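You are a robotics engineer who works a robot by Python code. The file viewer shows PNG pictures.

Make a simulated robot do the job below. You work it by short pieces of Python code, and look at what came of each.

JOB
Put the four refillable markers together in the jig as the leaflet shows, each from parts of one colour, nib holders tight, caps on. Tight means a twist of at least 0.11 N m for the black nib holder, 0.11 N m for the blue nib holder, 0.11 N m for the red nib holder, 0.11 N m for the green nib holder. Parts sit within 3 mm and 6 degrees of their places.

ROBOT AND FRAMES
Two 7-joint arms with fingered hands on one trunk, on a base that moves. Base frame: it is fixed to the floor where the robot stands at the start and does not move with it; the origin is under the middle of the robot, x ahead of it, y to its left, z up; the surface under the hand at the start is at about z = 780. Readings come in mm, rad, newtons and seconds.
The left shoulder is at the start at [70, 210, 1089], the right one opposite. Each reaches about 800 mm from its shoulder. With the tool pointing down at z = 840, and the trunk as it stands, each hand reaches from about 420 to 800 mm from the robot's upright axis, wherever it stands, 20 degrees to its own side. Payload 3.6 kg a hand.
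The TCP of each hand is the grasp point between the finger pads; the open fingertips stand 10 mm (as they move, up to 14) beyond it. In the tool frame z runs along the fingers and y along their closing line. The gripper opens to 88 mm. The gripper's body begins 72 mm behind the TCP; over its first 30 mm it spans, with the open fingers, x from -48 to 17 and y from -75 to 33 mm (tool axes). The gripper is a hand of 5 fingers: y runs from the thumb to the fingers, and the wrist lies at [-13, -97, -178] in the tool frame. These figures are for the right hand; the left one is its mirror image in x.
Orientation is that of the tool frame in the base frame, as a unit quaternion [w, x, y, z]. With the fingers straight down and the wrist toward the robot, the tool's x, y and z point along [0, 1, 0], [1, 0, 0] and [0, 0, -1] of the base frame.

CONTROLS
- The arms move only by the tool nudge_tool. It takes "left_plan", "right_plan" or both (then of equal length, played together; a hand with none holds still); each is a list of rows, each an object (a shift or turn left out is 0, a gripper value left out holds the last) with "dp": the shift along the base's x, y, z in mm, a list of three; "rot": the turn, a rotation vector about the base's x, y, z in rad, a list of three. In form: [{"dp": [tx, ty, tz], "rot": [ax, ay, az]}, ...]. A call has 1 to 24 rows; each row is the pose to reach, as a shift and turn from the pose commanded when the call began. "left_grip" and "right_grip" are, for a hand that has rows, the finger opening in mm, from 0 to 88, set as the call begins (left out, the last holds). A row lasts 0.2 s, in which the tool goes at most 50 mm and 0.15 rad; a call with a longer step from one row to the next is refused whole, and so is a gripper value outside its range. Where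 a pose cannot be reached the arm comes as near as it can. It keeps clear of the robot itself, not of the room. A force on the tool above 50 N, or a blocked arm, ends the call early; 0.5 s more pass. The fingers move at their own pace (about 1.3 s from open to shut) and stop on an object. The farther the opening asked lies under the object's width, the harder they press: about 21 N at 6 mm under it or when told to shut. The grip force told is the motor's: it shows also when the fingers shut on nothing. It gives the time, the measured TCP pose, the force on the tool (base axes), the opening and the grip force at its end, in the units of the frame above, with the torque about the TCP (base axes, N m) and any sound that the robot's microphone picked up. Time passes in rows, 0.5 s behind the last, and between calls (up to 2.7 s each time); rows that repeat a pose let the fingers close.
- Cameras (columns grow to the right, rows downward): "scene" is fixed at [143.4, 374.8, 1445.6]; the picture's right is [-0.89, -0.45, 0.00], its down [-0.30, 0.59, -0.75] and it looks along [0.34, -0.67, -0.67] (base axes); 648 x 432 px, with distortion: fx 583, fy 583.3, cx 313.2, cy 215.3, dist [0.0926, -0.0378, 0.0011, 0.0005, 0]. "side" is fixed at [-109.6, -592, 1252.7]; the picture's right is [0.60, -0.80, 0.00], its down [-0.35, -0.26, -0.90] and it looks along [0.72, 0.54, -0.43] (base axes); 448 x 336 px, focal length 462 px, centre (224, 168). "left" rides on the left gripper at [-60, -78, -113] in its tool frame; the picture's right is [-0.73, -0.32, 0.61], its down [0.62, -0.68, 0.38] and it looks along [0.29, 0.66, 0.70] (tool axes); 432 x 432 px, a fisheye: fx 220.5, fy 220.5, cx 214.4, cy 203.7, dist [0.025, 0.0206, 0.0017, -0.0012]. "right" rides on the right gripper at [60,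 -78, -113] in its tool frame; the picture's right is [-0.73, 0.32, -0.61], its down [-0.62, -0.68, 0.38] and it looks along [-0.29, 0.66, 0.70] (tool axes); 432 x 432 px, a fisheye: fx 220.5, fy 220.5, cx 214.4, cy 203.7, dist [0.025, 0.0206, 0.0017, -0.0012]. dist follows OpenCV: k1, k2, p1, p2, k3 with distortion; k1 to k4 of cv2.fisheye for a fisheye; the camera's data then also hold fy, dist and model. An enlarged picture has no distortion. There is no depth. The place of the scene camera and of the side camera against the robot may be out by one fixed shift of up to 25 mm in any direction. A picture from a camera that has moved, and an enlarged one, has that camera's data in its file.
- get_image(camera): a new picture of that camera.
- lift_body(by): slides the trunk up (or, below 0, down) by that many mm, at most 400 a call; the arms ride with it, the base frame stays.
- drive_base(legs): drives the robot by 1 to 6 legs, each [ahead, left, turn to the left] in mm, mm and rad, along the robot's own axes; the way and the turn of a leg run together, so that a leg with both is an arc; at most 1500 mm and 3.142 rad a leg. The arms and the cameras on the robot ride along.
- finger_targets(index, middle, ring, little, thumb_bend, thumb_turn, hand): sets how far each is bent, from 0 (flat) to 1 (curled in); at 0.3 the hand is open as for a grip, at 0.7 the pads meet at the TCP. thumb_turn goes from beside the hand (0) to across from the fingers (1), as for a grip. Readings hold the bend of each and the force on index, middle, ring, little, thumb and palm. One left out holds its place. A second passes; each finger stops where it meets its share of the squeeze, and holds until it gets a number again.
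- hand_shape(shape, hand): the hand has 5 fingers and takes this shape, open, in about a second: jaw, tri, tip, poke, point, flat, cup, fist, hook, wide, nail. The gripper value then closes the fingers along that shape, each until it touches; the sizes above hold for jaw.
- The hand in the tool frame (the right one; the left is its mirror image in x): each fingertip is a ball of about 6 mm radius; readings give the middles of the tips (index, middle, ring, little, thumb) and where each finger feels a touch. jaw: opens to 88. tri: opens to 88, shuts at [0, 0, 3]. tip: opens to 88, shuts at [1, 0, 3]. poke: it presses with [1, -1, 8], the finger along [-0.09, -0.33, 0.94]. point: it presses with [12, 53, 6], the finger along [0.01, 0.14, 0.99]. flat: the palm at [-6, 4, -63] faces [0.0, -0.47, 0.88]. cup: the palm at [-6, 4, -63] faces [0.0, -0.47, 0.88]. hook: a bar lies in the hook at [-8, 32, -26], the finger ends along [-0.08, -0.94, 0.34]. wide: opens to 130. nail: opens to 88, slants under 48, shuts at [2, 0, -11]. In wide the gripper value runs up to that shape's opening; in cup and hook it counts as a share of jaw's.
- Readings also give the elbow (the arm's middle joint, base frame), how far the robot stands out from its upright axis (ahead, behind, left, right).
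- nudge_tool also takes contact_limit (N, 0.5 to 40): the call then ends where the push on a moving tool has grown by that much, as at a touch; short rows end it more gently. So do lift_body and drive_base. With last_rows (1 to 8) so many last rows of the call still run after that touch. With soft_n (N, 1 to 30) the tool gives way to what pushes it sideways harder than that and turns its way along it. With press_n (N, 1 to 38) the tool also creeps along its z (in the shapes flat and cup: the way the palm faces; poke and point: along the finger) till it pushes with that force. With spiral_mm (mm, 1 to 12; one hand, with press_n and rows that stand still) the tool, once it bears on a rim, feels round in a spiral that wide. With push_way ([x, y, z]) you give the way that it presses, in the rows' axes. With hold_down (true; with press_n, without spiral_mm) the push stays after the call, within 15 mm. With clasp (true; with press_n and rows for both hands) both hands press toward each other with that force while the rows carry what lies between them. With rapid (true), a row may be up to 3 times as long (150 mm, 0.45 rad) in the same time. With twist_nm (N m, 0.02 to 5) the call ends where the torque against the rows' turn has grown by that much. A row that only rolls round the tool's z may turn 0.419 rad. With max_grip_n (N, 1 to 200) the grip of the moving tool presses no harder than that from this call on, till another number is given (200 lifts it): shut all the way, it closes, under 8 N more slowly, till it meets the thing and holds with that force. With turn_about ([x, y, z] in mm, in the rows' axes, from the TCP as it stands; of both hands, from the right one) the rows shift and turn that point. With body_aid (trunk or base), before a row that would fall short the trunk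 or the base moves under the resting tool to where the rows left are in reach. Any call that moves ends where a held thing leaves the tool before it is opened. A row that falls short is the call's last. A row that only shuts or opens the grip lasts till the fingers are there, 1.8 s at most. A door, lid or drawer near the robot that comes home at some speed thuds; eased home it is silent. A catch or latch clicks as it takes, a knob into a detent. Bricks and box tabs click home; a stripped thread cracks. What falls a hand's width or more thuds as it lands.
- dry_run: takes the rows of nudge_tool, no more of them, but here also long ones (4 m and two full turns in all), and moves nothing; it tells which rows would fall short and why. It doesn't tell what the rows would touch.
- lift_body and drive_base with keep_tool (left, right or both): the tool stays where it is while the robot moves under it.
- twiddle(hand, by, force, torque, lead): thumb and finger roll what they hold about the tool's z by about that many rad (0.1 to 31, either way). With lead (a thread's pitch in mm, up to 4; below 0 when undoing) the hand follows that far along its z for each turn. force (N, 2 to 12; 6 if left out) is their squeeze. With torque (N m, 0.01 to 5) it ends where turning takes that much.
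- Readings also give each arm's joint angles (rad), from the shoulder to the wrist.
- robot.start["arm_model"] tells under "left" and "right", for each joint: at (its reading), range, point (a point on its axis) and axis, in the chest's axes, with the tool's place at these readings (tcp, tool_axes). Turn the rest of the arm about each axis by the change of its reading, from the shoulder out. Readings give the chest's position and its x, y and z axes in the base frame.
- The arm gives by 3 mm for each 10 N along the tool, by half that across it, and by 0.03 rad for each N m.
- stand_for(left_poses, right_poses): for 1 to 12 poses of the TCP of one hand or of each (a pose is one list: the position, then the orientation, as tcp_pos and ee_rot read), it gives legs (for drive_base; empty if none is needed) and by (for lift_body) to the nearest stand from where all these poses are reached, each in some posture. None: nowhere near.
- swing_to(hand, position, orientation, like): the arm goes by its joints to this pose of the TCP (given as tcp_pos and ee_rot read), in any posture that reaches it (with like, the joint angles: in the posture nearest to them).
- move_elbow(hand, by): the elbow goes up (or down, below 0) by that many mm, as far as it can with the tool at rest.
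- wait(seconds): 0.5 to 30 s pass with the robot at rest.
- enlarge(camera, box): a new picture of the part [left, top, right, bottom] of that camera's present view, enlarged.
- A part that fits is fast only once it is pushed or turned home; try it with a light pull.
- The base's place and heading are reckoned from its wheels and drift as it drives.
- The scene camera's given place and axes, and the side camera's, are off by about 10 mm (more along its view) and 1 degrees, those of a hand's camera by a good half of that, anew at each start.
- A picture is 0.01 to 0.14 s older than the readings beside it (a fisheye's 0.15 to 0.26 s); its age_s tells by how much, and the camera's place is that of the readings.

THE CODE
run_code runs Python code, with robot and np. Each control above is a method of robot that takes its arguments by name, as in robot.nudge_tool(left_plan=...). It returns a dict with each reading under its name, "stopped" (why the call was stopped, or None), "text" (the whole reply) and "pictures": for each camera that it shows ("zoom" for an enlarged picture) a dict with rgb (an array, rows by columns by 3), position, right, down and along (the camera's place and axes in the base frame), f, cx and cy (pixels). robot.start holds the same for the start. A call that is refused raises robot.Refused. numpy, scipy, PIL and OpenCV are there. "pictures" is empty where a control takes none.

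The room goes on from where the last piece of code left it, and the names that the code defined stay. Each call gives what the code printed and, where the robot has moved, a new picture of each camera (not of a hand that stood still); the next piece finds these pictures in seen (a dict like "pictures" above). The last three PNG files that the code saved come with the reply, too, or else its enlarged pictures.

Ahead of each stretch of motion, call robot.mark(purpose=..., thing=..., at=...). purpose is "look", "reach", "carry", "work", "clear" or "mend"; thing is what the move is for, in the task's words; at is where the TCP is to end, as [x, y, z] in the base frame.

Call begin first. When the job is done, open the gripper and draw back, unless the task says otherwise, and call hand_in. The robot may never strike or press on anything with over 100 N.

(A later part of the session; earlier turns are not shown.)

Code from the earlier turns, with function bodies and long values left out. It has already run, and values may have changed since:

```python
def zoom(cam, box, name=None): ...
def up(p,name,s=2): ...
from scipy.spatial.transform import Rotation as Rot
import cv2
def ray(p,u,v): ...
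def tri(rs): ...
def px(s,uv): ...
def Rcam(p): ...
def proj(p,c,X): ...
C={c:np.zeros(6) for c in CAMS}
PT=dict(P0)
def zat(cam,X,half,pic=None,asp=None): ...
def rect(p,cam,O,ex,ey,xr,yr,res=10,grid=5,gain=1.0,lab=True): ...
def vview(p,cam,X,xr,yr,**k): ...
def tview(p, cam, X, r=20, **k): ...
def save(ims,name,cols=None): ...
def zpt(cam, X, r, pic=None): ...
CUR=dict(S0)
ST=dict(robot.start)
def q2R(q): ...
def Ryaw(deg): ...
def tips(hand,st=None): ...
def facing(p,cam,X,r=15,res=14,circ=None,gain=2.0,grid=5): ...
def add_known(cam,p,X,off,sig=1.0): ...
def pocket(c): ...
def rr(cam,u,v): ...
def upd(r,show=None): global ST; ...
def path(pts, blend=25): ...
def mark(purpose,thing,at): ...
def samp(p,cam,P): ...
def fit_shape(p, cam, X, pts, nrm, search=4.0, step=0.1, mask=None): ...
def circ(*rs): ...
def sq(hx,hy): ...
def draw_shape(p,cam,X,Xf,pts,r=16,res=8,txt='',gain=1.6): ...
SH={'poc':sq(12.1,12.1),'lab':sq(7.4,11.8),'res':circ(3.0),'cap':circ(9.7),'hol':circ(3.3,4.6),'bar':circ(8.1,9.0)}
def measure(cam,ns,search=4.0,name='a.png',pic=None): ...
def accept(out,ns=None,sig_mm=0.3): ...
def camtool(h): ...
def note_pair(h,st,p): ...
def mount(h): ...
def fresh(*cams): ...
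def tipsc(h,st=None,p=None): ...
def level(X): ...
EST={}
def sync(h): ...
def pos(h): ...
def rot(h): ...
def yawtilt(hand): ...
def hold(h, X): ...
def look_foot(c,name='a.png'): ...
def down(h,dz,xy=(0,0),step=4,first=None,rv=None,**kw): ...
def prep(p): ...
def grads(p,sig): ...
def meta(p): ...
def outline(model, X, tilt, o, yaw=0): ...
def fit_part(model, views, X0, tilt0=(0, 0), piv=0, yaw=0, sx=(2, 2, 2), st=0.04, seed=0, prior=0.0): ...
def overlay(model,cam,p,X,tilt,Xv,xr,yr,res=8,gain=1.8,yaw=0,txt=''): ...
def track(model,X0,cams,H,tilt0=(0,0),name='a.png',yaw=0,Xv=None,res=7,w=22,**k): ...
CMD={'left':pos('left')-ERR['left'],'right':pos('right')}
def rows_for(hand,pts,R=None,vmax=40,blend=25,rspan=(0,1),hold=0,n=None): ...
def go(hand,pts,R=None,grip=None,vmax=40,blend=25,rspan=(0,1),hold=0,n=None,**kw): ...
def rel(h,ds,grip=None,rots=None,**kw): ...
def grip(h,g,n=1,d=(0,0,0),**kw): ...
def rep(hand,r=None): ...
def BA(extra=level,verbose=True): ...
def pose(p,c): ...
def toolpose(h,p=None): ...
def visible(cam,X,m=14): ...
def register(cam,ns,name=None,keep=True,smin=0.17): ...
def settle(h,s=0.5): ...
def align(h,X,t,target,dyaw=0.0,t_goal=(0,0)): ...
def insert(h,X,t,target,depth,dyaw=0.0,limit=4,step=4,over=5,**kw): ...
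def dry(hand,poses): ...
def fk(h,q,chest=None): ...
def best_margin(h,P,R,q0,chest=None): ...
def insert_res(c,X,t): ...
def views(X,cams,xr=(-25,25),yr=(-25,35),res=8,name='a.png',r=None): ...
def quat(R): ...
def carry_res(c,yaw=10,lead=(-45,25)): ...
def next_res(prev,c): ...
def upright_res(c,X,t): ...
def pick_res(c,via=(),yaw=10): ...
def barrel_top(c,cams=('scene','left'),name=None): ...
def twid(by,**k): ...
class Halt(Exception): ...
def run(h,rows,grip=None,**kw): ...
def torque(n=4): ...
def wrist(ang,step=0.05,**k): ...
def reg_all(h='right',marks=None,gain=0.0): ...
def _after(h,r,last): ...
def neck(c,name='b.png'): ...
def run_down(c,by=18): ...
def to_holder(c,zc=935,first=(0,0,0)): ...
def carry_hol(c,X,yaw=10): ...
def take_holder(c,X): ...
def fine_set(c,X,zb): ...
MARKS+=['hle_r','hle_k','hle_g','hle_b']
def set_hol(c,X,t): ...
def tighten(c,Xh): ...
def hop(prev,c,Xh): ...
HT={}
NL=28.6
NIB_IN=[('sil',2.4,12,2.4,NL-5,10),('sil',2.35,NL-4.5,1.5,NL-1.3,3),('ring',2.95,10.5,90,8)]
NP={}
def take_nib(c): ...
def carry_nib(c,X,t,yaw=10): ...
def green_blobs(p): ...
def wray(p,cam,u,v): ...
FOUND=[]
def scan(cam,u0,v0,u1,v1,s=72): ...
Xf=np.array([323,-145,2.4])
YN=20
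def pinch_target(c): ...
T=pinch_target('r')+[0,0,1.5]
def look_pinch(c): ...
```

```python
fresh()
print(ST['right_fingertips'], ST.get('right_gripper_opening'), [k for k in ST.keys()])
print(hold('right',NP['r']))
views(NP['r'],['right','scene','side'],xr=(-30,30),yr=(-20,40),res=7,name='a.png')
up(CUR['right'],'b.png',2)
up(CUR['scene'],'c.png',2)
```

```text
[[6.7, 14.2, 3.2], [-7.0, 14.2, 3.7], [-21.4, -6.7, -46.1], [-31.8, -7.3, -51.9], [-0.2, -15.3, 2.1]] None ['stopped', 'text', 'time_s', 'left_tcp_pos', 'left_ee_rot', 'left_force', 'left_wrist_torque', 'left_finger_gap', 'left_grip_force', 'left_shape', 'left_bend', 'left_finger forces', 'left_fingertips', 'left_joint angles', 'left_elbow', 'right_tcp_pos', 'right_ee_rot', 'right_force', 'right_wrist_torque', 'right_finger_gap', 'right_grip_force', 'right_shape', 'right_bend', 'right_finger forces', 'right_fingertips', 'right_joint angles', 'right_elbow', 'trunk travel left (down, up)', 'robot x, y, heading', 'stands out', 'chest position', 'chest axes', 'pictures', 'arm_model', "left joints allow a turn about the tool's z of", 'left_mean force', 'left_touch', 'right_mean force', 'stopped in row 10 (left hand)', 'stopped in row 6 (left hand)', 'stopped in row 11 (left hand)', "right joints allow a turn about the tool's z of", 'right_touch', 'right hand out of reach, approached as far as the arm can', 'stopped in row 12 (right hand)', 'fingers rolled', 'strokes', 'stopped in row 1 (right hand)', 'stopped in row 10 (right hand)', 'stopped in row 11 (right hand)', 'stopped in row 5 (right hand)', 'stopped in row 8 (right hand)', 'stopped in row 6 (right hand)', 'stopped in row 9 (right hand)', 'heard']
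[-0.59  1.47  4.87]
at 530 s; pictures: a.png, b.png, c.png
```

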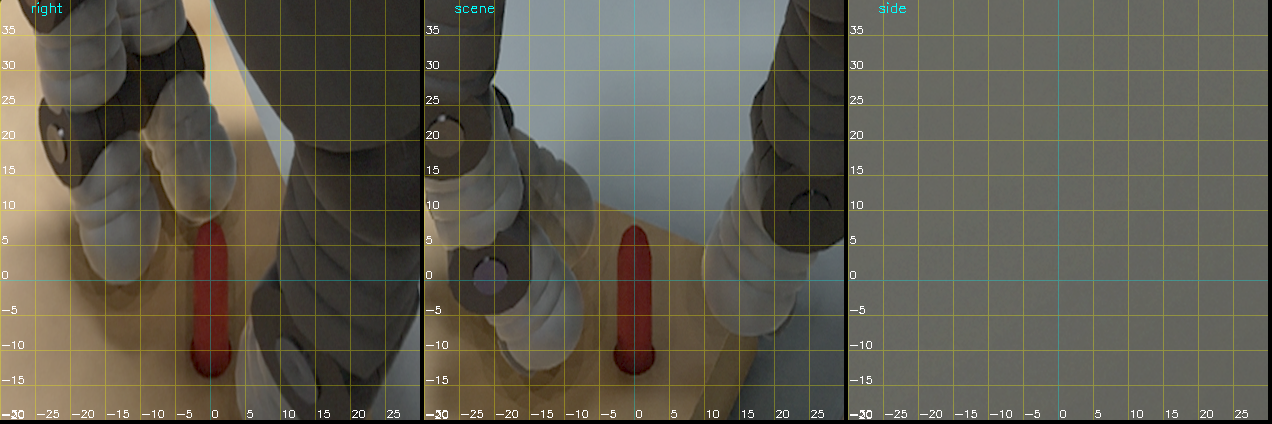

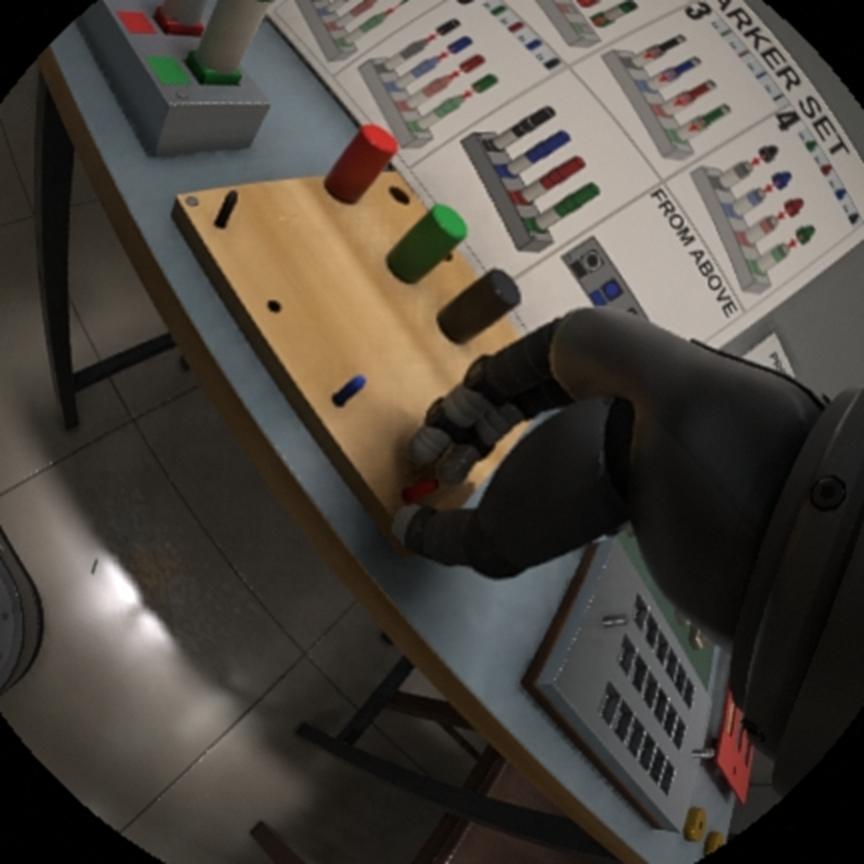

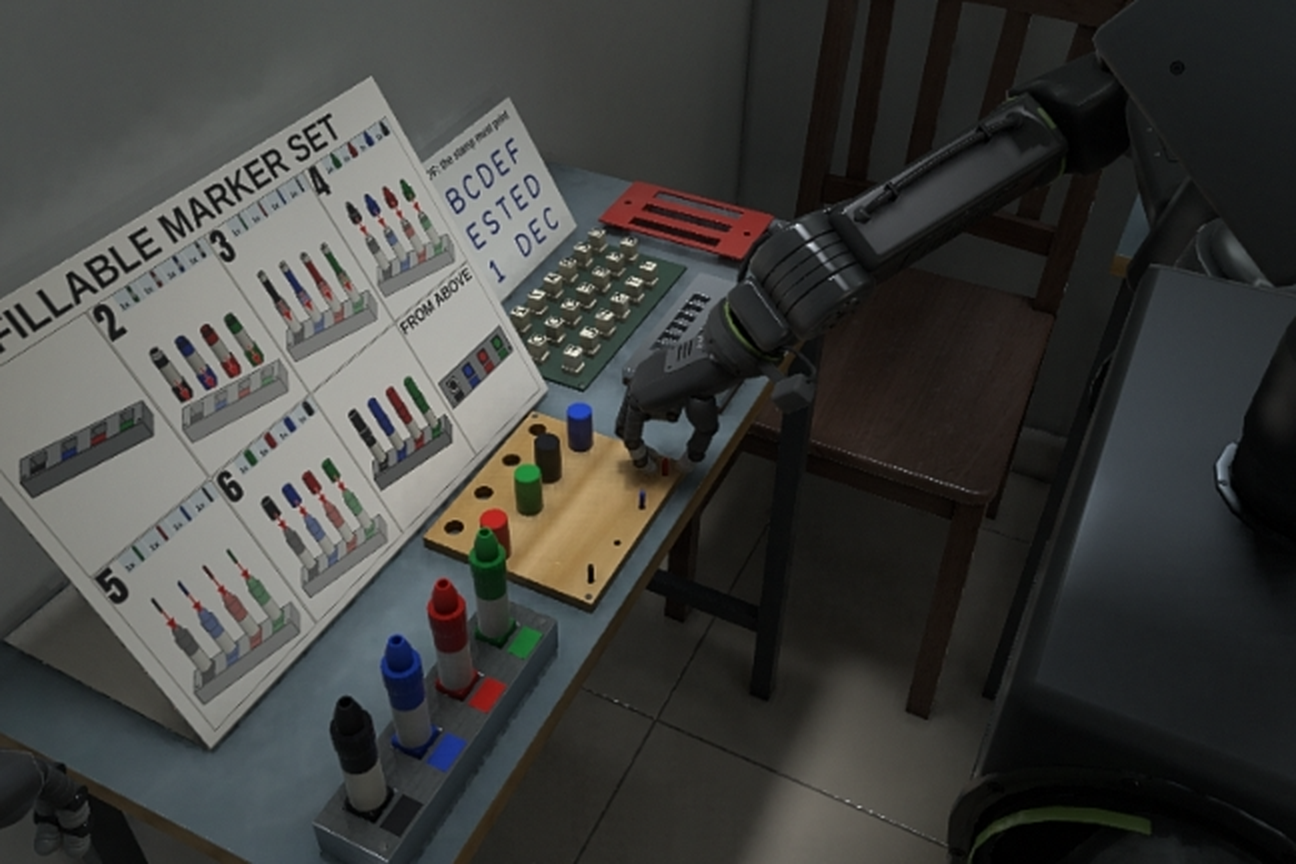

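```python
mark('reach','red nib',pinch_target('r'))
d=pinch_target('r')-pos('right');print(d)
rel('right',[d*0.95],grip=12)
r=grip('right',0,max_grip_n=4)
print(r['text'])
settle('right');reg_all(gain=0.3);rep('right');print(ST['right_fingertips'],ST['right_finger forces'])
X,t=track(NIB_IN,NP['r']-[0,0,21],['right','scene'],NL,piv=18,sx=(.6,.6,.3),st=0.04,name='b.png',w=18,res=12)
```

```text
[ 0.36 -0.49 -1.56]
[530.3] right pos [ 419.17 -254.37  806.9 ] ypr [19.94 -0.1   0.08] F [0.8, -0.8, -0.1] T [0.03, 0.01, 0.0] gap 15.3 grip 5.7 ff [0.0, 0.0, 0.0, 0.1, 0.0, 0.0] |  
    err [0.06 0.23 0.01]
[531.6] right pos [ 418.61 -253.04  806.63] ypr [20.02 -0.1   0.24] F [-2.3, 0.0, 1.2] T [0.03, -0.01, -0.01] gap 0.0 grip 4.1 ff [0.8, 0.1, 0.1, 0.0, 2.8, 0.0] |  
    err [-0.87  1.6  -0.42]
    tips [[6.5, 1.7, 2.8], [-7.6, 1.0, 2.6], [-21.4, -6.8, -48.8], [-29.4, -7.9, -54.1], [-0.4, -2.6, 1.7]]
time_s: 531.6
left_tcp_pos: [528.9, 249.5, 891.0]
left_ee_rot: [-0.001, 0.988, 0.156, -0.003]
left_force: [0.3, -0.4, -1.0]
left_mean force: [-0.2, 0.05, -0.09]
left_wrist_torque: [0.0, -0.01, 0.02]
left_finger_gap: 39.4
left_grip_force: 0.0
left_shape: tri
left_bend: [0.51, 0.52, 0.95, 0.96, 0.52, 1.0]
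left_finger forces: [0.0, 0.0, 0.0, 0.1, 0.0, 0.1]
left_fingertips: [[-8.1, 26.4, 3.8], [9.0, 25.0, 2.8], [21.6, -6.2, -46.1], [30.5, -6.7, -52.5], [0.1, -25.9, 3.4]]
left_joint angles: [1.827, 1.042, -1.965, 1.59, 2.222, -0.963, -0.953]
left_elbow: [246.6, 461.0, 1115.6]
right_tcp_pos: [417.1, -253.3, 806.2]
right_ee_rot: [-0.001, 0.574, 0.819, 0.001]
right_force: [-2.3, 0.0, 1.2]
right_mean force: [-0.29, -0.18, -0.04]
right_wrist_torque: [0.03, -0.01, -0.01]
right_finger_gap: 0.0
right_grip_force: 4.1
right_shape: tri
right_bend: [0.71, 0.72, 0.97, 0.98, 0.7, 1.0]
right_finger forces: [0.8, 0.1, 0.1, 0.0, 2.8, 0.0]
right_fingertips: [[6.5, 1.7, 2.8], [-7.6, 1.0, 2.6], [-21.4, -6.8, -48.8], [-29.4, -7.9, -54.1], [-0.4, -2.6, 1.7]]
right_touch: [[2.3, 4.3, -1.3], -, -, -, [0.9, 1.5, 2.9]]
right_joint angles: [1.782, 1.396, -2.182, 2.328, 0.794, -0.771, 0.901]
right_elbow: [151.8, -509.4, 1080.2]
right joints allow a turn about the tool's z of: [1.92, -2.793]
trunk travel left (down, up): [-618.0, 322.0]
robot x, y, heading: [3.5, -0.7, -0.003]
stands out: [585.0, 267.0, 532.0, 578.0]
chest position: [2.2, -0.3, 1082.0]
chest axes: [[1.0, -0.0001, -0.002], [0.0001, 1.0, 0.0002], [0.002, -0.0002, 1.0]]
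reg left [ 1.09  0.61 -0.54] [0.03 0.07 0.02] {'lab_k': 0.3, 'lab_b': 0.1, 'lab_r': 0.0, 'lab_g': 0.2}
reg right [ 0.07  0.69 -0.18] [-0.05  0.05  0.04] {'hle_r': 0.1, 'nbh_g': 0.2}
   true [ 418.   -253.78  806.76] true-cmd [-0.72  0.99 -0.08]
[532.1] right pos [ 418.   -253.78  806.76] ypr [19.94 -0.12  0.23] F [-1.4, 0.1, 0.6] T [0.02, 0.02, -0.01] gap 0.0 grip 4.4 ff [0.0, 0.0, 0.0, 0.0, 3.5, 0.0] |  
[[7.2, -0.6, 2.8], [-7.9, -0.1, 2.3], [-21.4, -5.2, -51.1], [-29.6, -5.3, -56.3], [-0.4, -2.6, 1.7]] [0.0, 0.0, 0.0, 0.0, 3.5, 0.0]
base [ 419.6  -253.12  782.01] top [ 418.42 -255.52  810.49] tilt deg [ 4.83 -2.38] score 0.19
at 532 s; pictures: scene, right, side, b.png
```

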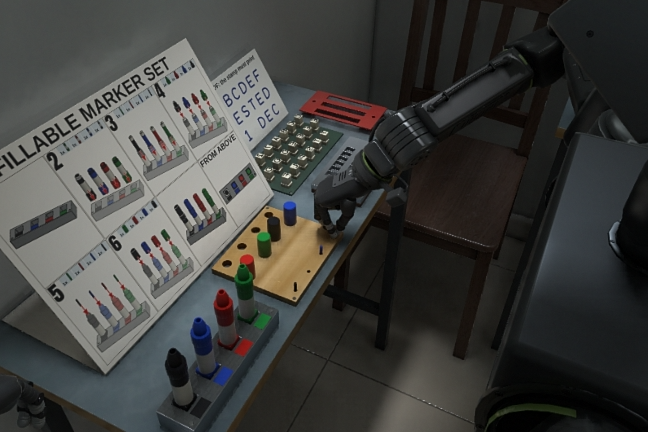

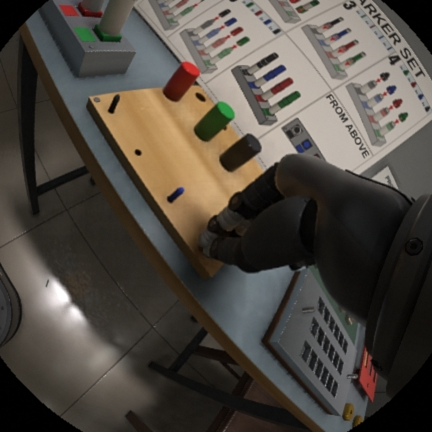

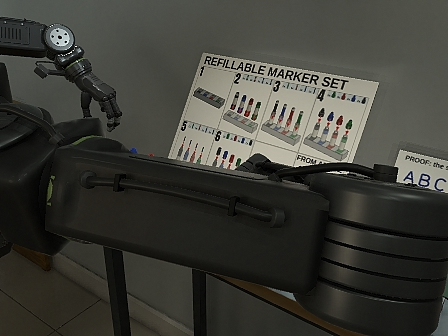

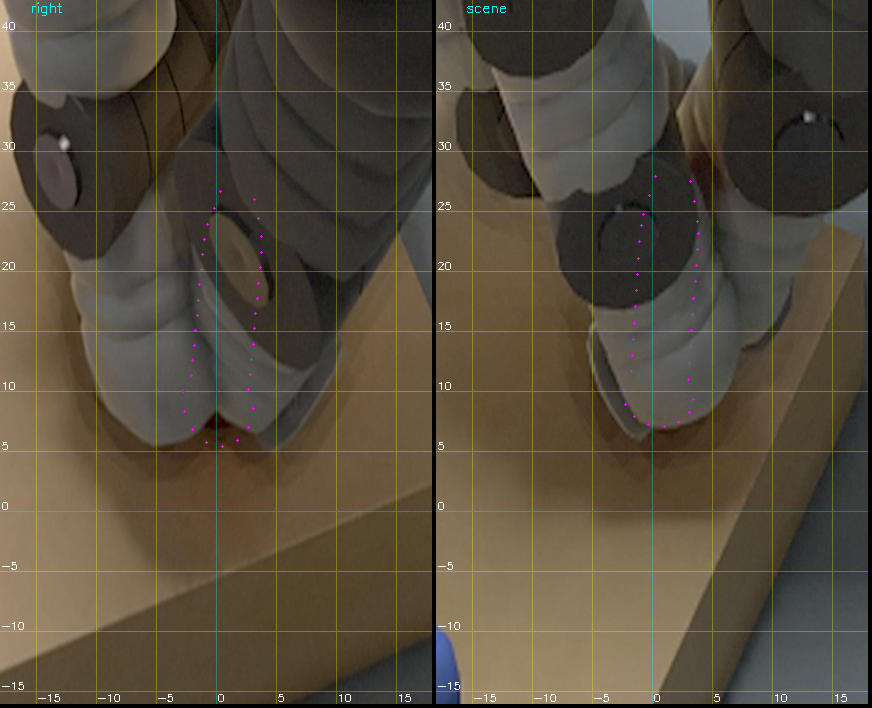

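```python
print(ST['right_touch'],ST['right_bend'])
g=globals()
print([(k,type(v).__name__,len(v)) for k,v in g.items() if isinstance(v,(list,dict)) and not k.startswith('_')])
fresh()
views(NP['r'],['right','scene'],xr=(-22,22),yr=(-20,25),res=14,name='a.png')
```

```text
[None, None, None, None, [1.0, 1.3, 3.1]] [0.71, 0.72, 0.99, 1.0, 0.7, 1.0]
[('seen', 'dict', 4), ('z1', 'dict', 9), ('z2', 'dict', 9), ('z3', 'dict', 9), ('Z', 'dict', 9), ('OBS', 'dict', 6), ('names', 'list', 60), ('P0', 'dict', 59), ('rs', 'list', 3), ('CAMS', 'list', 4), ('DATA', 'list', 287), ('camof', 'dict', 4), ('s', 'OptimizeResult', 12), ('C', 'dict', 4), ('PT', 'dict', 73), ('idx', 'dict', 67), ('S0', 'dict', 4), ('CUR', 'dict', 4), ('ims', 'list', 8), ('p', 'dict', 9), ('ST', 'dict', 55), ('r', 'dict', 37), ('P', 'list', 3), ('KN', 'list', 22), ('SS', 'dict', 95), ('LOG', 'list', 201), ('SH', 'dict', 8), ('M1', 'dict', 16), ('TC', 'dict', 2), ('RC', 'dict', 2), ('NOM', 'dict', 2), ('lst', 'list', 9), ('Xs', 'list', 4), ('EST', 'dict', 2), ('HELD', 'dict', 0), ('M2', 'dict', 16), ('BAR', 'list', 6), ('M', 'dict', 4), ('ds', 'list', 10), ('ERR', 'dict', 2), ('CMD', 'dict', 2), ('M3', 'dict', 6), ('L', 'list', 18), ('Rr', 'list', 18), ('M4', 'dict', 12), ('M5', 'dict', 11), ('M6', 'dict', 7), ('BP', 'dict', 4), ('RES', 'list', 4), ('RES_IN', 'list', 3), ('MARKS', 'list', 9), ('NAME', 'dict', 4), ('AM', 'dict', 2), ('p2', 'dict', 9), ('HOL', 'list', 8), ('RTOP', 'list', 6), ('i2', 'list', 4), ('i3', 'list', 4), ('YAWH', 'dict', 3), ('zs', 'list', 9), ('NECK', 'list', 4), ('HT', 'dict', 4), ('NIB', 'list', 3), ('NIB_IN', 'list', 3), ('NP', 'dict', 4), ('FOUND', 'list', 9), ('g', 'dict', 245)]
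at 532 s; pictures: a.png
```

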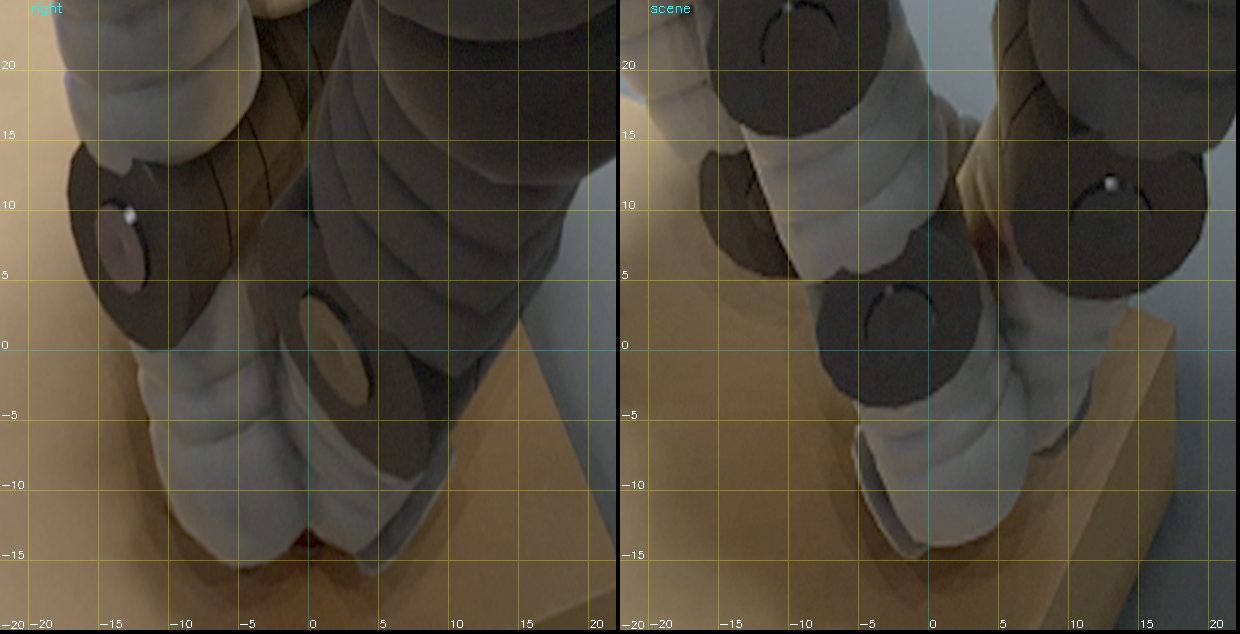

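```python
mark('mend','red nib',[418,-254,830])
rel('right',[[0,0,0]]*3+[[0,0,4],[0,0,14],[0,0,22]],grip=36,max_grip_n=6)
_after('right',robot.hand_shape(shape='tip',hand='right'),np.zeros(3))
def pinch_target(c,xo=1.2): return np.r_[NP[c][:2],806.8]-Ryaw(YN).apply([xo,-0.4,0])
print(YN)
T=pinch_target('r');mark('reach','red nib',T)
d=T-pos('right');print(d)
rel('right',[d*f for f in(0.2,0.5,0.8,0.95,1)],grip=26)
settle('right');reg_all(gain=0.3);rep('right');print(ST['right_fingertips'])
X,t=track(NIB_IN,NP['r']-[0,0,21],['right','scene'],NL,piv=18,sx=(.6,.6,.3),st=0.04,name='b.png',w=18,res=12)
print('nib in tool',hold('right',X+Rot.from_rotvec([*t,0]).apply([0,0,21])))
```

```text
[534.6] right pos [ 418.5  -252.96  828.76] ypr [20.08 -0.08  0.08] F [0.1, 0.5, 0.4] T [-0.04, -0.02, 0.0] gap 36.3 grip 0.1 ff [0.1, 0.0, 0.0, 0.0, 0.0, 0.1] |  
    err [-0.11  0.84 -1.28]
[535.5] right pos [ 418.46 -253.07  828.62] ypr [20.06 -0.07  0.1 ] F [-0.6, 0.1, -0.1] T [0.03, -0.02, 0.01] gap 87.8 grip 0.1 ff [0.0, 0.0, 0.1, 0.0, 0.0, 0.1] |  
    err [-0.13  0.74 -1.35]
20
[  2.03  -1.93 -21.82]
[537.2] right pos [ 420.52 -257.29  805.76] ypr [19.93 -0.08  0.25] F [0.7, 0.2, -0.5] T [-0.02, 0.01, -0.02] gap 26.2 grip 0.1 ff [0.1, 0.0, 0.0, 0.0, 0.0, 0.0] |  
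    err [ 0.57 -1.44 -1.21]
reg left [ 1.15  0.58 -0.52] [0.02 0.06 0.01] {'lab_k': 0.3, 'lab_b': 0.1, 'lab_r': 0.1, 'lab_g': 0.3}
reg right [ 0.67 -0.24  0.16] [0.02 0.04 0.01] {'hle_r': 0.0, 'nbh_g': 0.1}
   true [ 421.2  -257.41  806.22] true-cmd [ 0.66 -1.   -0.77]
[537.7] right pos [ 421.2  -257.41  806.22] ypr [19.92 -0.13  0.25] F [0.8, -0.7, 0.1] T [-0.03, -0.01, -0.01] gap 24.7 grip 0.2 ff [0.1, 0.0, 0.1, 0.0, 0.1, 0.1] |  
[[0.7, 18.6, 2.8], [-7.3, -2.8, -40.5], [-21.1, -6.5, -46.0], [-30.3, -6.4, -52.3], [0.3, -19.8, 2.9]]
base [ 419.29 -254.29  782.18] top [ 419.38 -254.93  810.77] tilt deg [1.29 0.18] score 0.62
nib in tool [ 3.11 -0.85  3.06]
at 538 s; pictures: scene, right, side, b.png
```

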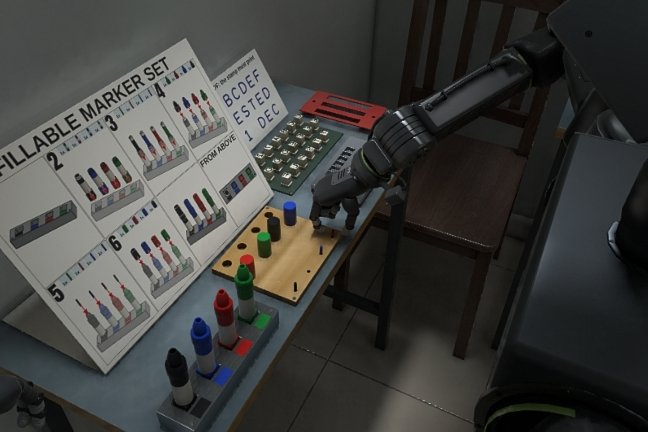

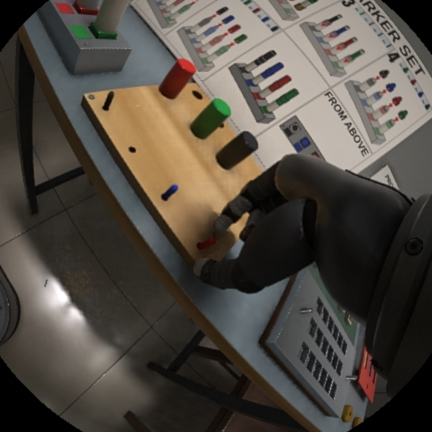

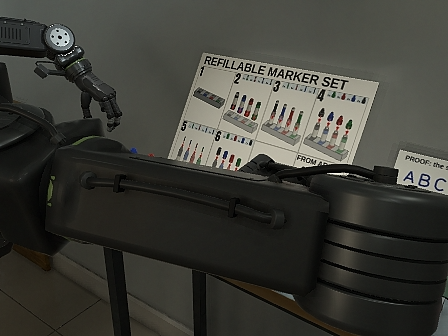

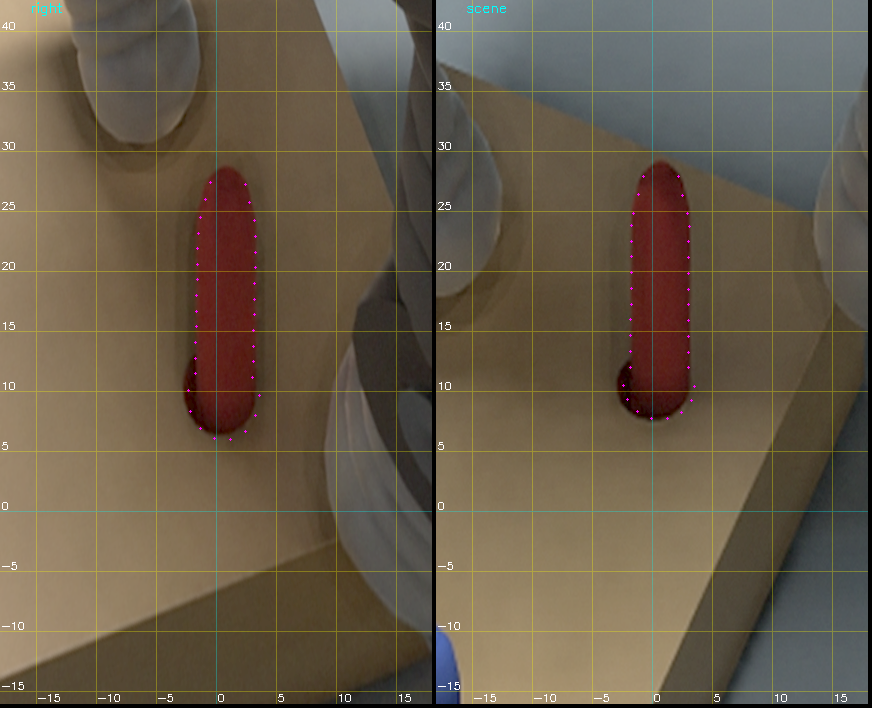

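```python
def tipview(h,cams,idx=(0,4),res=20,w=11,r0=5.6,name='a.png',P=None):
    ims=[]
    Ps=tipsc(h)[list(idx)] if P is None else P
    for cam in cams:
        for Pt in Ps:
            p=zpt(cam,Pt,w*1.3);o,_=pose(p,C[cam])
            n=(Pt-o)/np.linalg.norm(Pt-o);ex=np.cross(n,[0,0,1.]);ex/=np.linalg.norm(ex);ey=np.cross(ex,n)
            u,v=np.meshgrid(np.arange(-w*res,w*res)/res,np.arange(w*res,-w*res,-1)/res)
            W=Pt+u[...,None]*ex+v[...,None]*ey
            uv=proj(p,C[cam],W.reshape(-1,3)).reshape(*u.shape,2).astype(np.float32)
            im=cv2.remap(p['rgb'],uv[...,0],uv[...,1],cv2.INTER_CUBIC).astype(float)
            im=np.clip((im-np.percentile(im,1))/(np.percentile(im,99)-np.percentile(im,1))*255,0,255).astype(np.uint8).copy()
            for a in np.arange(0,360,12): cv2.circle(im,(int((w+r0*np.cos(np.radians(a)))*res),int((w+r0*np.sin(np.radians(a)))*res)),1,(255,0,255),-1)
            cv2.circle(im,(w*res,w*res),2,(0,255,255),-1);cv2.putText(im,cam,(5,14),0,0.5,(0,255,255),1)
            ims.append(im)
    n=len(Ps);rows=[np.hstack(ims[i*n:(i+1)*n]) for i in range(len(cams))]
    from PIL import Image
    Image.fromarray(np.vstack(rows)).save(name)
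tp=np.array([[0.2,18.3,3.2],[0.25,-19.5,2.6]])
tipview('right',['right','scene'],P=rot('right').apply(tp)+pos('right'))
```

```text
at 538 s; pictures: a.png
```

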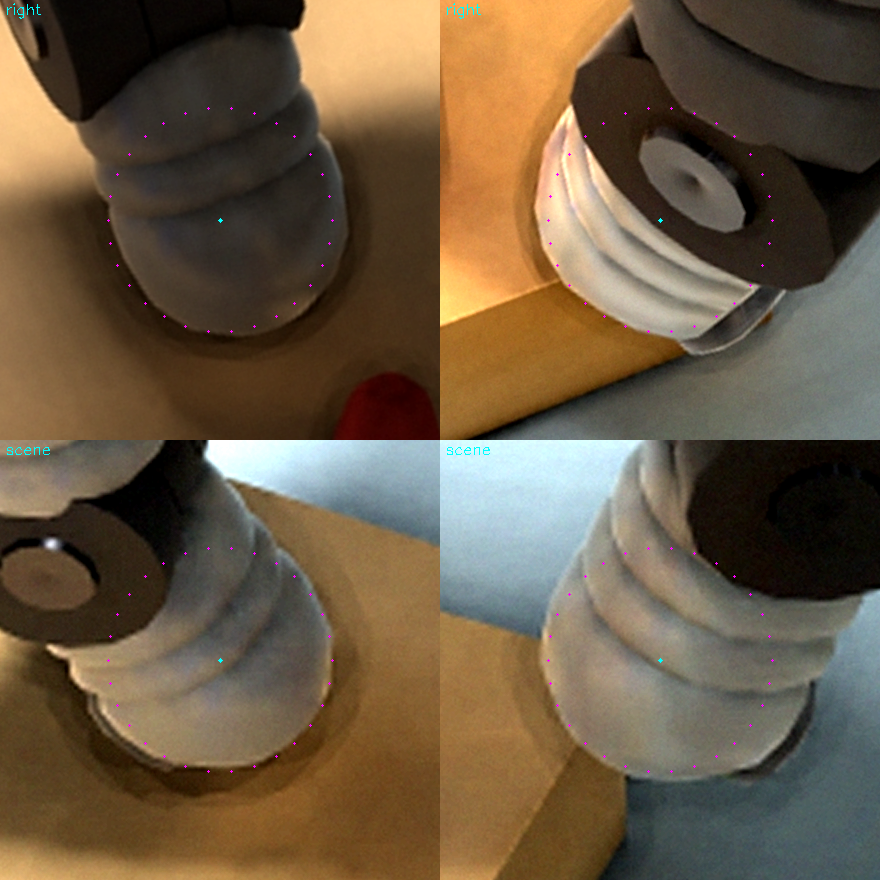

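```python
Xn=X+Rot.from_rotvec([*t,0]).apply([0,0,21])
T=np.r_[Xn[:2],806.8]-rot('right').apply([0.8,-0.4,0]);d=T-pos('right');print(d)
rel('right',[d*0.5,d*0.92])
settle('right');reg_all(gain=0.3);rep('right')
X,t=track(NIB_IN,X,['right','scene'],NL,tilt0=t,piv=18,sx=(.4,.4,.3),st=0.03,name=None)
print('nib in tool',hold('right',X+Rot.from_rotvec([*t,0]).apply([0,0,21])))
```

```text
[-1.2   2.03  0.58]
[538.4] right pos [ 419.69 -254.91  806.19] ypr [19.95  0.    0.12] F [-0.8, -0.3, -0.6] T [0.05, 0.01, 0.04] gap 24.5 grip 0.0 ff [0.1, 0.0, 0.0, 0.1, 0.0, 0.0] |  
    err [ 0.66 -0.42 -0.95]
reg left [ 1.13  0.54 -0.51] [0.02 0.06 0.01] {'lab_k': 0.3, 'lab_b': 0.1, 'lab_r': 0.1, 'lab_g': 0.3}
reg right [ 1.26 -0.73  0.36] [ 0.04 -0.01  0.11] {'lab_g': 0.2, 'hle_r': 0.2, 'nbh_g': 0.2}
   true [ 420.86 -254.93  807.06] true-cmd [ 1.23 -0.09 -0.24]
[538.9] right pos [ 420.86 -254.93  807.06] ypr [19.9  -0.01  0.23] F [0.2, 0.5, -0.1] T [0.02, 0.02, -0.01] gap 24.5 grip 0.0 ff [0.0, 0.0, 0.0, 0.0, 0.2, 0.1] |  
base [ 419.46 -254.29  782.21] top [ 419.24 -254.74  810.81] tilt deg [ 0.91 -0.44] score 0.61
nib in tool [ 0.81 -1.37  3.85]
at 539 s; pictures: scene, side, 1942_zoom.png, 1943_zoom.png, 1944_zoom.png
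```

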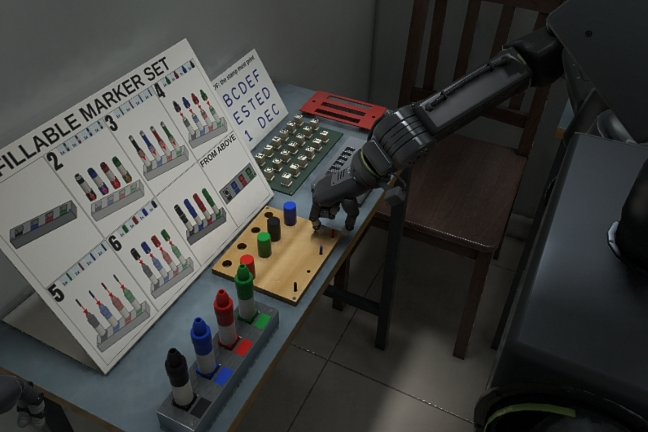

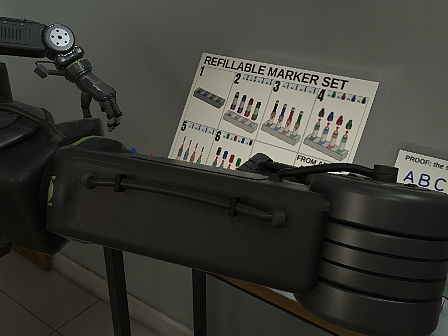

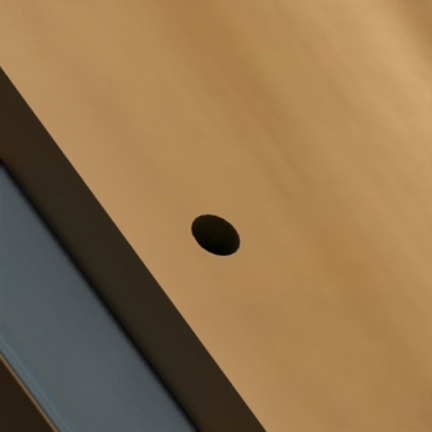

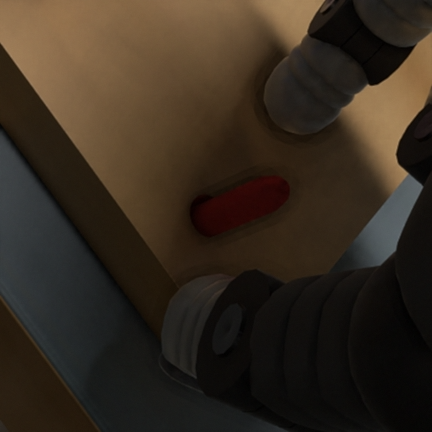

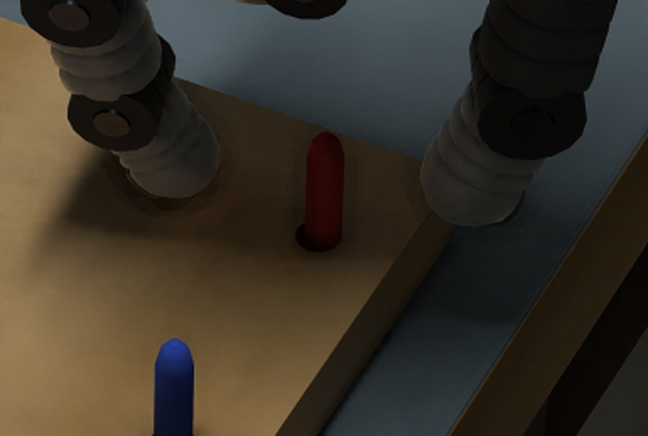

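```python
def nibstate(model=NIB_IN,name=None,cams=('right','scene')):
    global X,t
    reg_all(gain=0.3)
    X,t=track(model,X,list(cams),NL,tilt0=t,piv=15,sx=(.6,.6,.3),st=0.04,name=name,w=18,res=12)
    print('  nib@21 in tool',hold('right',X+Rot.from_rotvec([*t,0]).apply([0,0,21])),'tips',ST['right_fingertips'][0],ST['right_fingertips'][4],'touch',ST['right_touch'],'ff',ST['right_finger forces'])
r=grip('right',0,max_grip_n=2.5)
settle('right');nibstate(name='a.png')
```

```text
[540.7] right pos [ 419.58 -255.14  806.18] ypr [19.94  0.01  0.11] F [0.5, -0.8, -0.1] T [0.03, -0.02, 0.0] gap 1.3 grip 2.6 ff [1.6, 0.0, 0.0, 0.1, 1.7, 0.1] |  
    err [ 0.18 -0.56 -0.93]
    tips [[1.1, 6.4, 2.7], [-6.9, -3.6, -43.6], [-20.6, -5.7, -49.1], [-31.4, -6.0, -54.7], [-0.5, -7.1, 3.4]]
reg left [ 1.1   0.6  -0.54] [0.03 0.06 0.01] {'lab_k': 0.3, 'lab_b': 0.1, 'lab_r': 0.0, 'lab_g': 0.3}
reg right [ 1.35 -0.79  0.44] [ 0.05 -0.03  0.1 ] {'lab_g': 0.3, 'hle_r': 0.3, 'nbh_g': 0.2}
   true [ 420.9  -255.09  806.96] true-cmd [ 0.89 -0.23 -0.26]
base [ 419.46 -255.03  782.9 ] top [ 419.11 -251.22  811.25] tilt deg [-7.67 -0.7 ] score 0.50
  nib@21 in tool [ 3.26 -0.62  3.26] tips [1.1, 6.4, 2.7] [0.5, -6.6, 3.1] touch [[3.0, 2.0, 2.6], None, None, None, [3.2, -2.8, 2.9]] ff [1.4, 0.1, 0.0, 0.1, 1.6, 0.0]
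at 541 s; pictures: scene, right, side, a.png
```

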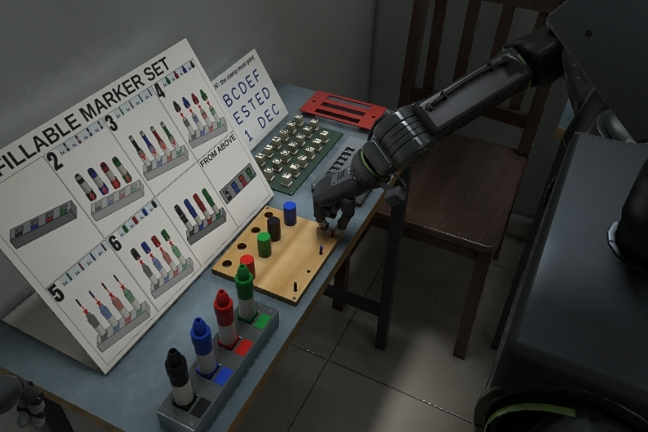

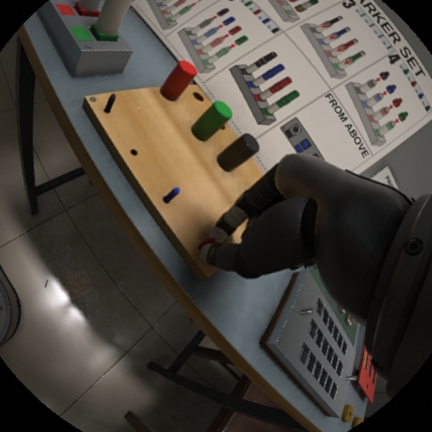

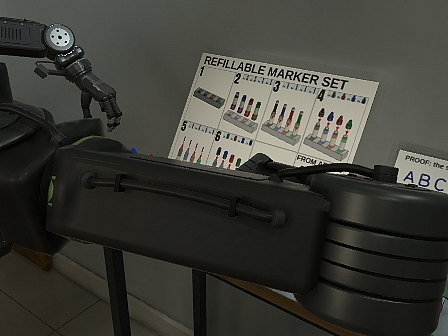

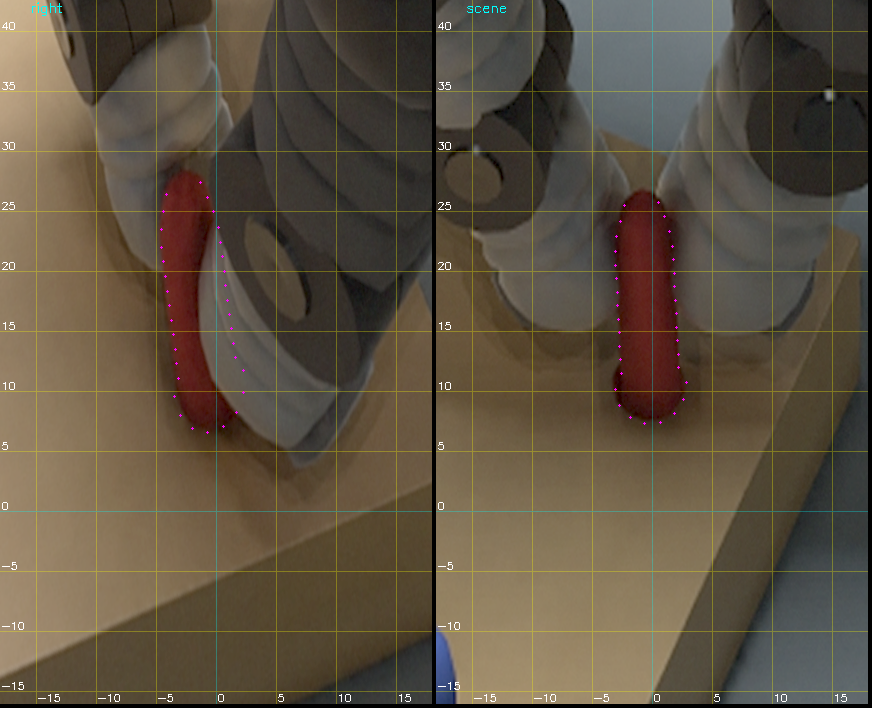

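```python
mark('mend','red nib',pos('right'))
d=rot('right').apply([-2.3,0,0]);d[2]=0
rel('right',[d])
fresh();EST['right']=toolpose('right');nibstate(name='a.png')
settle('right',0.5);nibstate()
settle('right',1.0);nibstate(name='b.png')
```

```text
[541.9] right pos [ 422.49 -257.47  807.43] ypr [20.   -0.03  0.16] F [0.0, 0.1, 0.1] T [-0.02, 0.03, 0.01] gap 1.8 grip 2.8 ff [1.4, 0.1, 0.1, 0.0, 1.2, 0.0] |  
    err [ 0.39 -0.44  0.02]
reg left [ 1.11  0.51 -0.54] [0.03 0.07 0.02] {'lab_k': 0.2, 'lab_b': 0.1, 'lab_r': 0.1, 'lab_g': 0.3}
reg right [-1.55  0.   -0.62] [ 0.01 -0.03  0.01] {'hle_r': 0.1, 'nbh_g': 0.2}
   true [ 421.15 -256.48  806.87] true-cmd [ 0.09  0.62 -0.27]
base [ 419.29 -253.63  784.27] top [ 418.26 -249.95  812.61] tilt deg [-7.39 -2.07] score 0.50
  nib@21 in tool [ 6.1  -0.56  1.81] tips [1.1, 6.4, 2.7] [0.5, -6.6, 3.1] touch [[2.8, 1.9, 2.8], None, None, None, [3.0, -3.0, 2.6]] ff [1.4, 0.1, 0.1, 0.0, 1.2, 0.0]
reg left [ 1.18  0.58 -0.49] [0.02 0.06 0.01] {'lab_k': 0.2, 'lab_b': 0.1, 'lab_r': 0.0, 'lab_g': 0.3}
reg right [-0.94  0.3  -0.53] [ 0.   -0.02  0.  ] {'hle_r': 0.1, 'nbh_g': 0.2}
   true [ 421.52 -257.24  807.29] true-cmd [ 0.44 -0.33  0.22]
base [ 419.54 -254.66  783.94] top [ 418.82 -250.58  812.23] tilt deg [-8.2  -1.44] score 0.51
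  nib@21 in tool [ 6.09 -0.46  2.59] tips [1.1, 6.4, 2.7] [0.5, -6.6, 3.1] touch [[2.7, 1.6, 2.5], None, None, None, [3.1, -2.7, 2.7]] ff [1.4, 0.1, 0.0, 0.0, 1.2, 0.0]
reg left [ 1.13  0.57 -0.49] [0.02 0.07 0.02] {'lab_k': 0.3, 'lab_b': 0.1, 'lab_r': 0.0, 'lab_g': 0.2}
reg right [-0.92  0.31 -0.61] [-0.01 -0.02  0.01] {'hle_r': 0.1, 'nbh_g': 0.2}
   true [ 421.44 -257.26  807.33] true-cmd [ 0.22 -0.25  0.2 ]
base [ 419.5  -254.64  783.81] top [ 418.85 -250.61  812.12] tilt deg [-8.1  -1.31] score 0.52
  nib@21 in tool [ 6.06 -0.36  2.75] tips [1.1, 6.4, 2.7] [0.5, -6.6, 3.1] touch [[3.5, 1.5, 2.7], None, None, None, [3.4, -3.5, 4.1]] ff [1.4, 0.2, 0.1, 0.0, 1.3, 0.0]
at 543 s; pictures: scene, side, a.png, b.png
```

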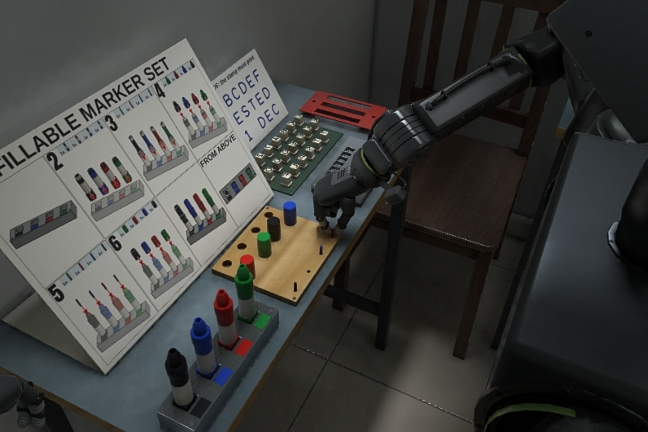

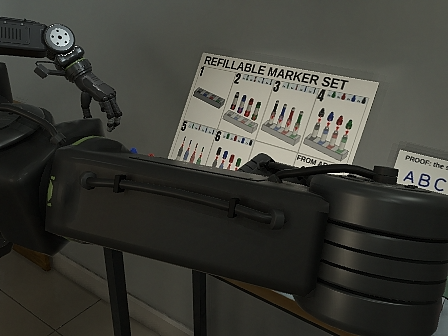

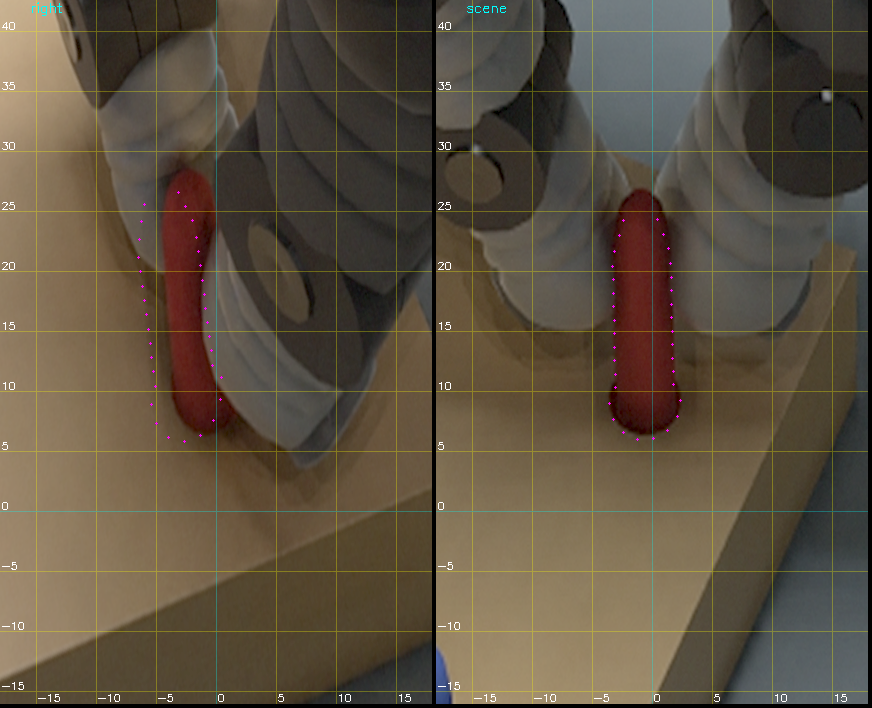

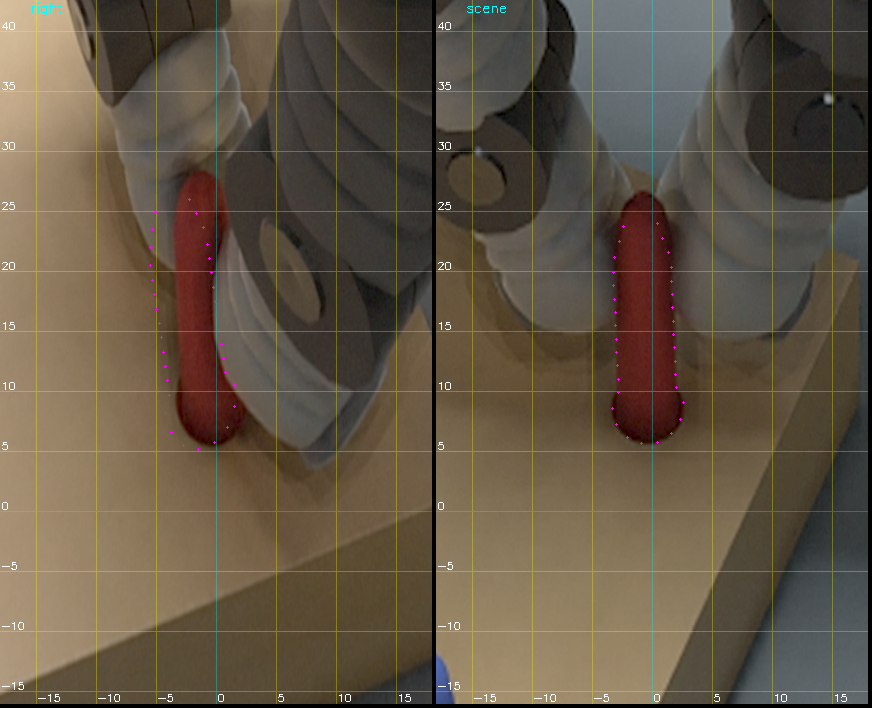

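```python
p0=CUR['right'];Xc=rot('right').apply([3,0,5])+pos('right');uv=proj(p0,C['right'],Xc)[0];print(uv)
BOXN=[int(uv[0]-26),int(uv[1]-26),int(uv[0]+26),int(uv[1]+26)]
za=robot.enlarge(camera='right',box=BOXN)['pictures']['zoom']
settle('right',2.0)
zb=robot.enlarge(camera='right',box=BOXN)['pictures']['zoom']
print(ST['right_touch'],ST['right_finger forces'],ST['right_fingertips'])
def redmask(z):
    a=z['rgb'].astype(float);return np.clip((a[...,0]/(a[...,1]+a[...,2]+6)*2-2.0)/1.0,0,1)
ma,mb=redmask(za),redmask(zb)
for m in(ma,mb):
    yy,xx=np.mgrid[:m.shape[0],:m.shape[1]];print(m.sum(),(m*xx).sum()/m.sum(),(m*yy).sum()/m.sum())
print('px per mm',za['f']/150)
g_=lambda z:np.clip(z['rgb']*2.2,0,255).astype(np.uint8)
save([g_(za),g_(zb),np.dstack([ma*255,mb*255,mb*255]).astype(np.uint8)],'a.png')
```

```text
[207.36 243.16]
[[3.3, 1.9, 3.1], None, None, None, [3.3, -2.0, 1.6]] [1.7, 0.0, 0.0, 0.0, 1.5, 0.0] [[1.1, 6.4, 2.7], [-6.5, -2.3, -43.9], [-20.8, -4.1, -49.7], [-30.0, -6.6, -55.5], [0.8, -5.7, 2.3]]
6262.356561562418 203.99719058400052 210.0524026742791
6814.349448615187 205.42541820729397 206.2642857207843
px per mm 10.744
at 545 s; pictures: scene, side, a.png
```

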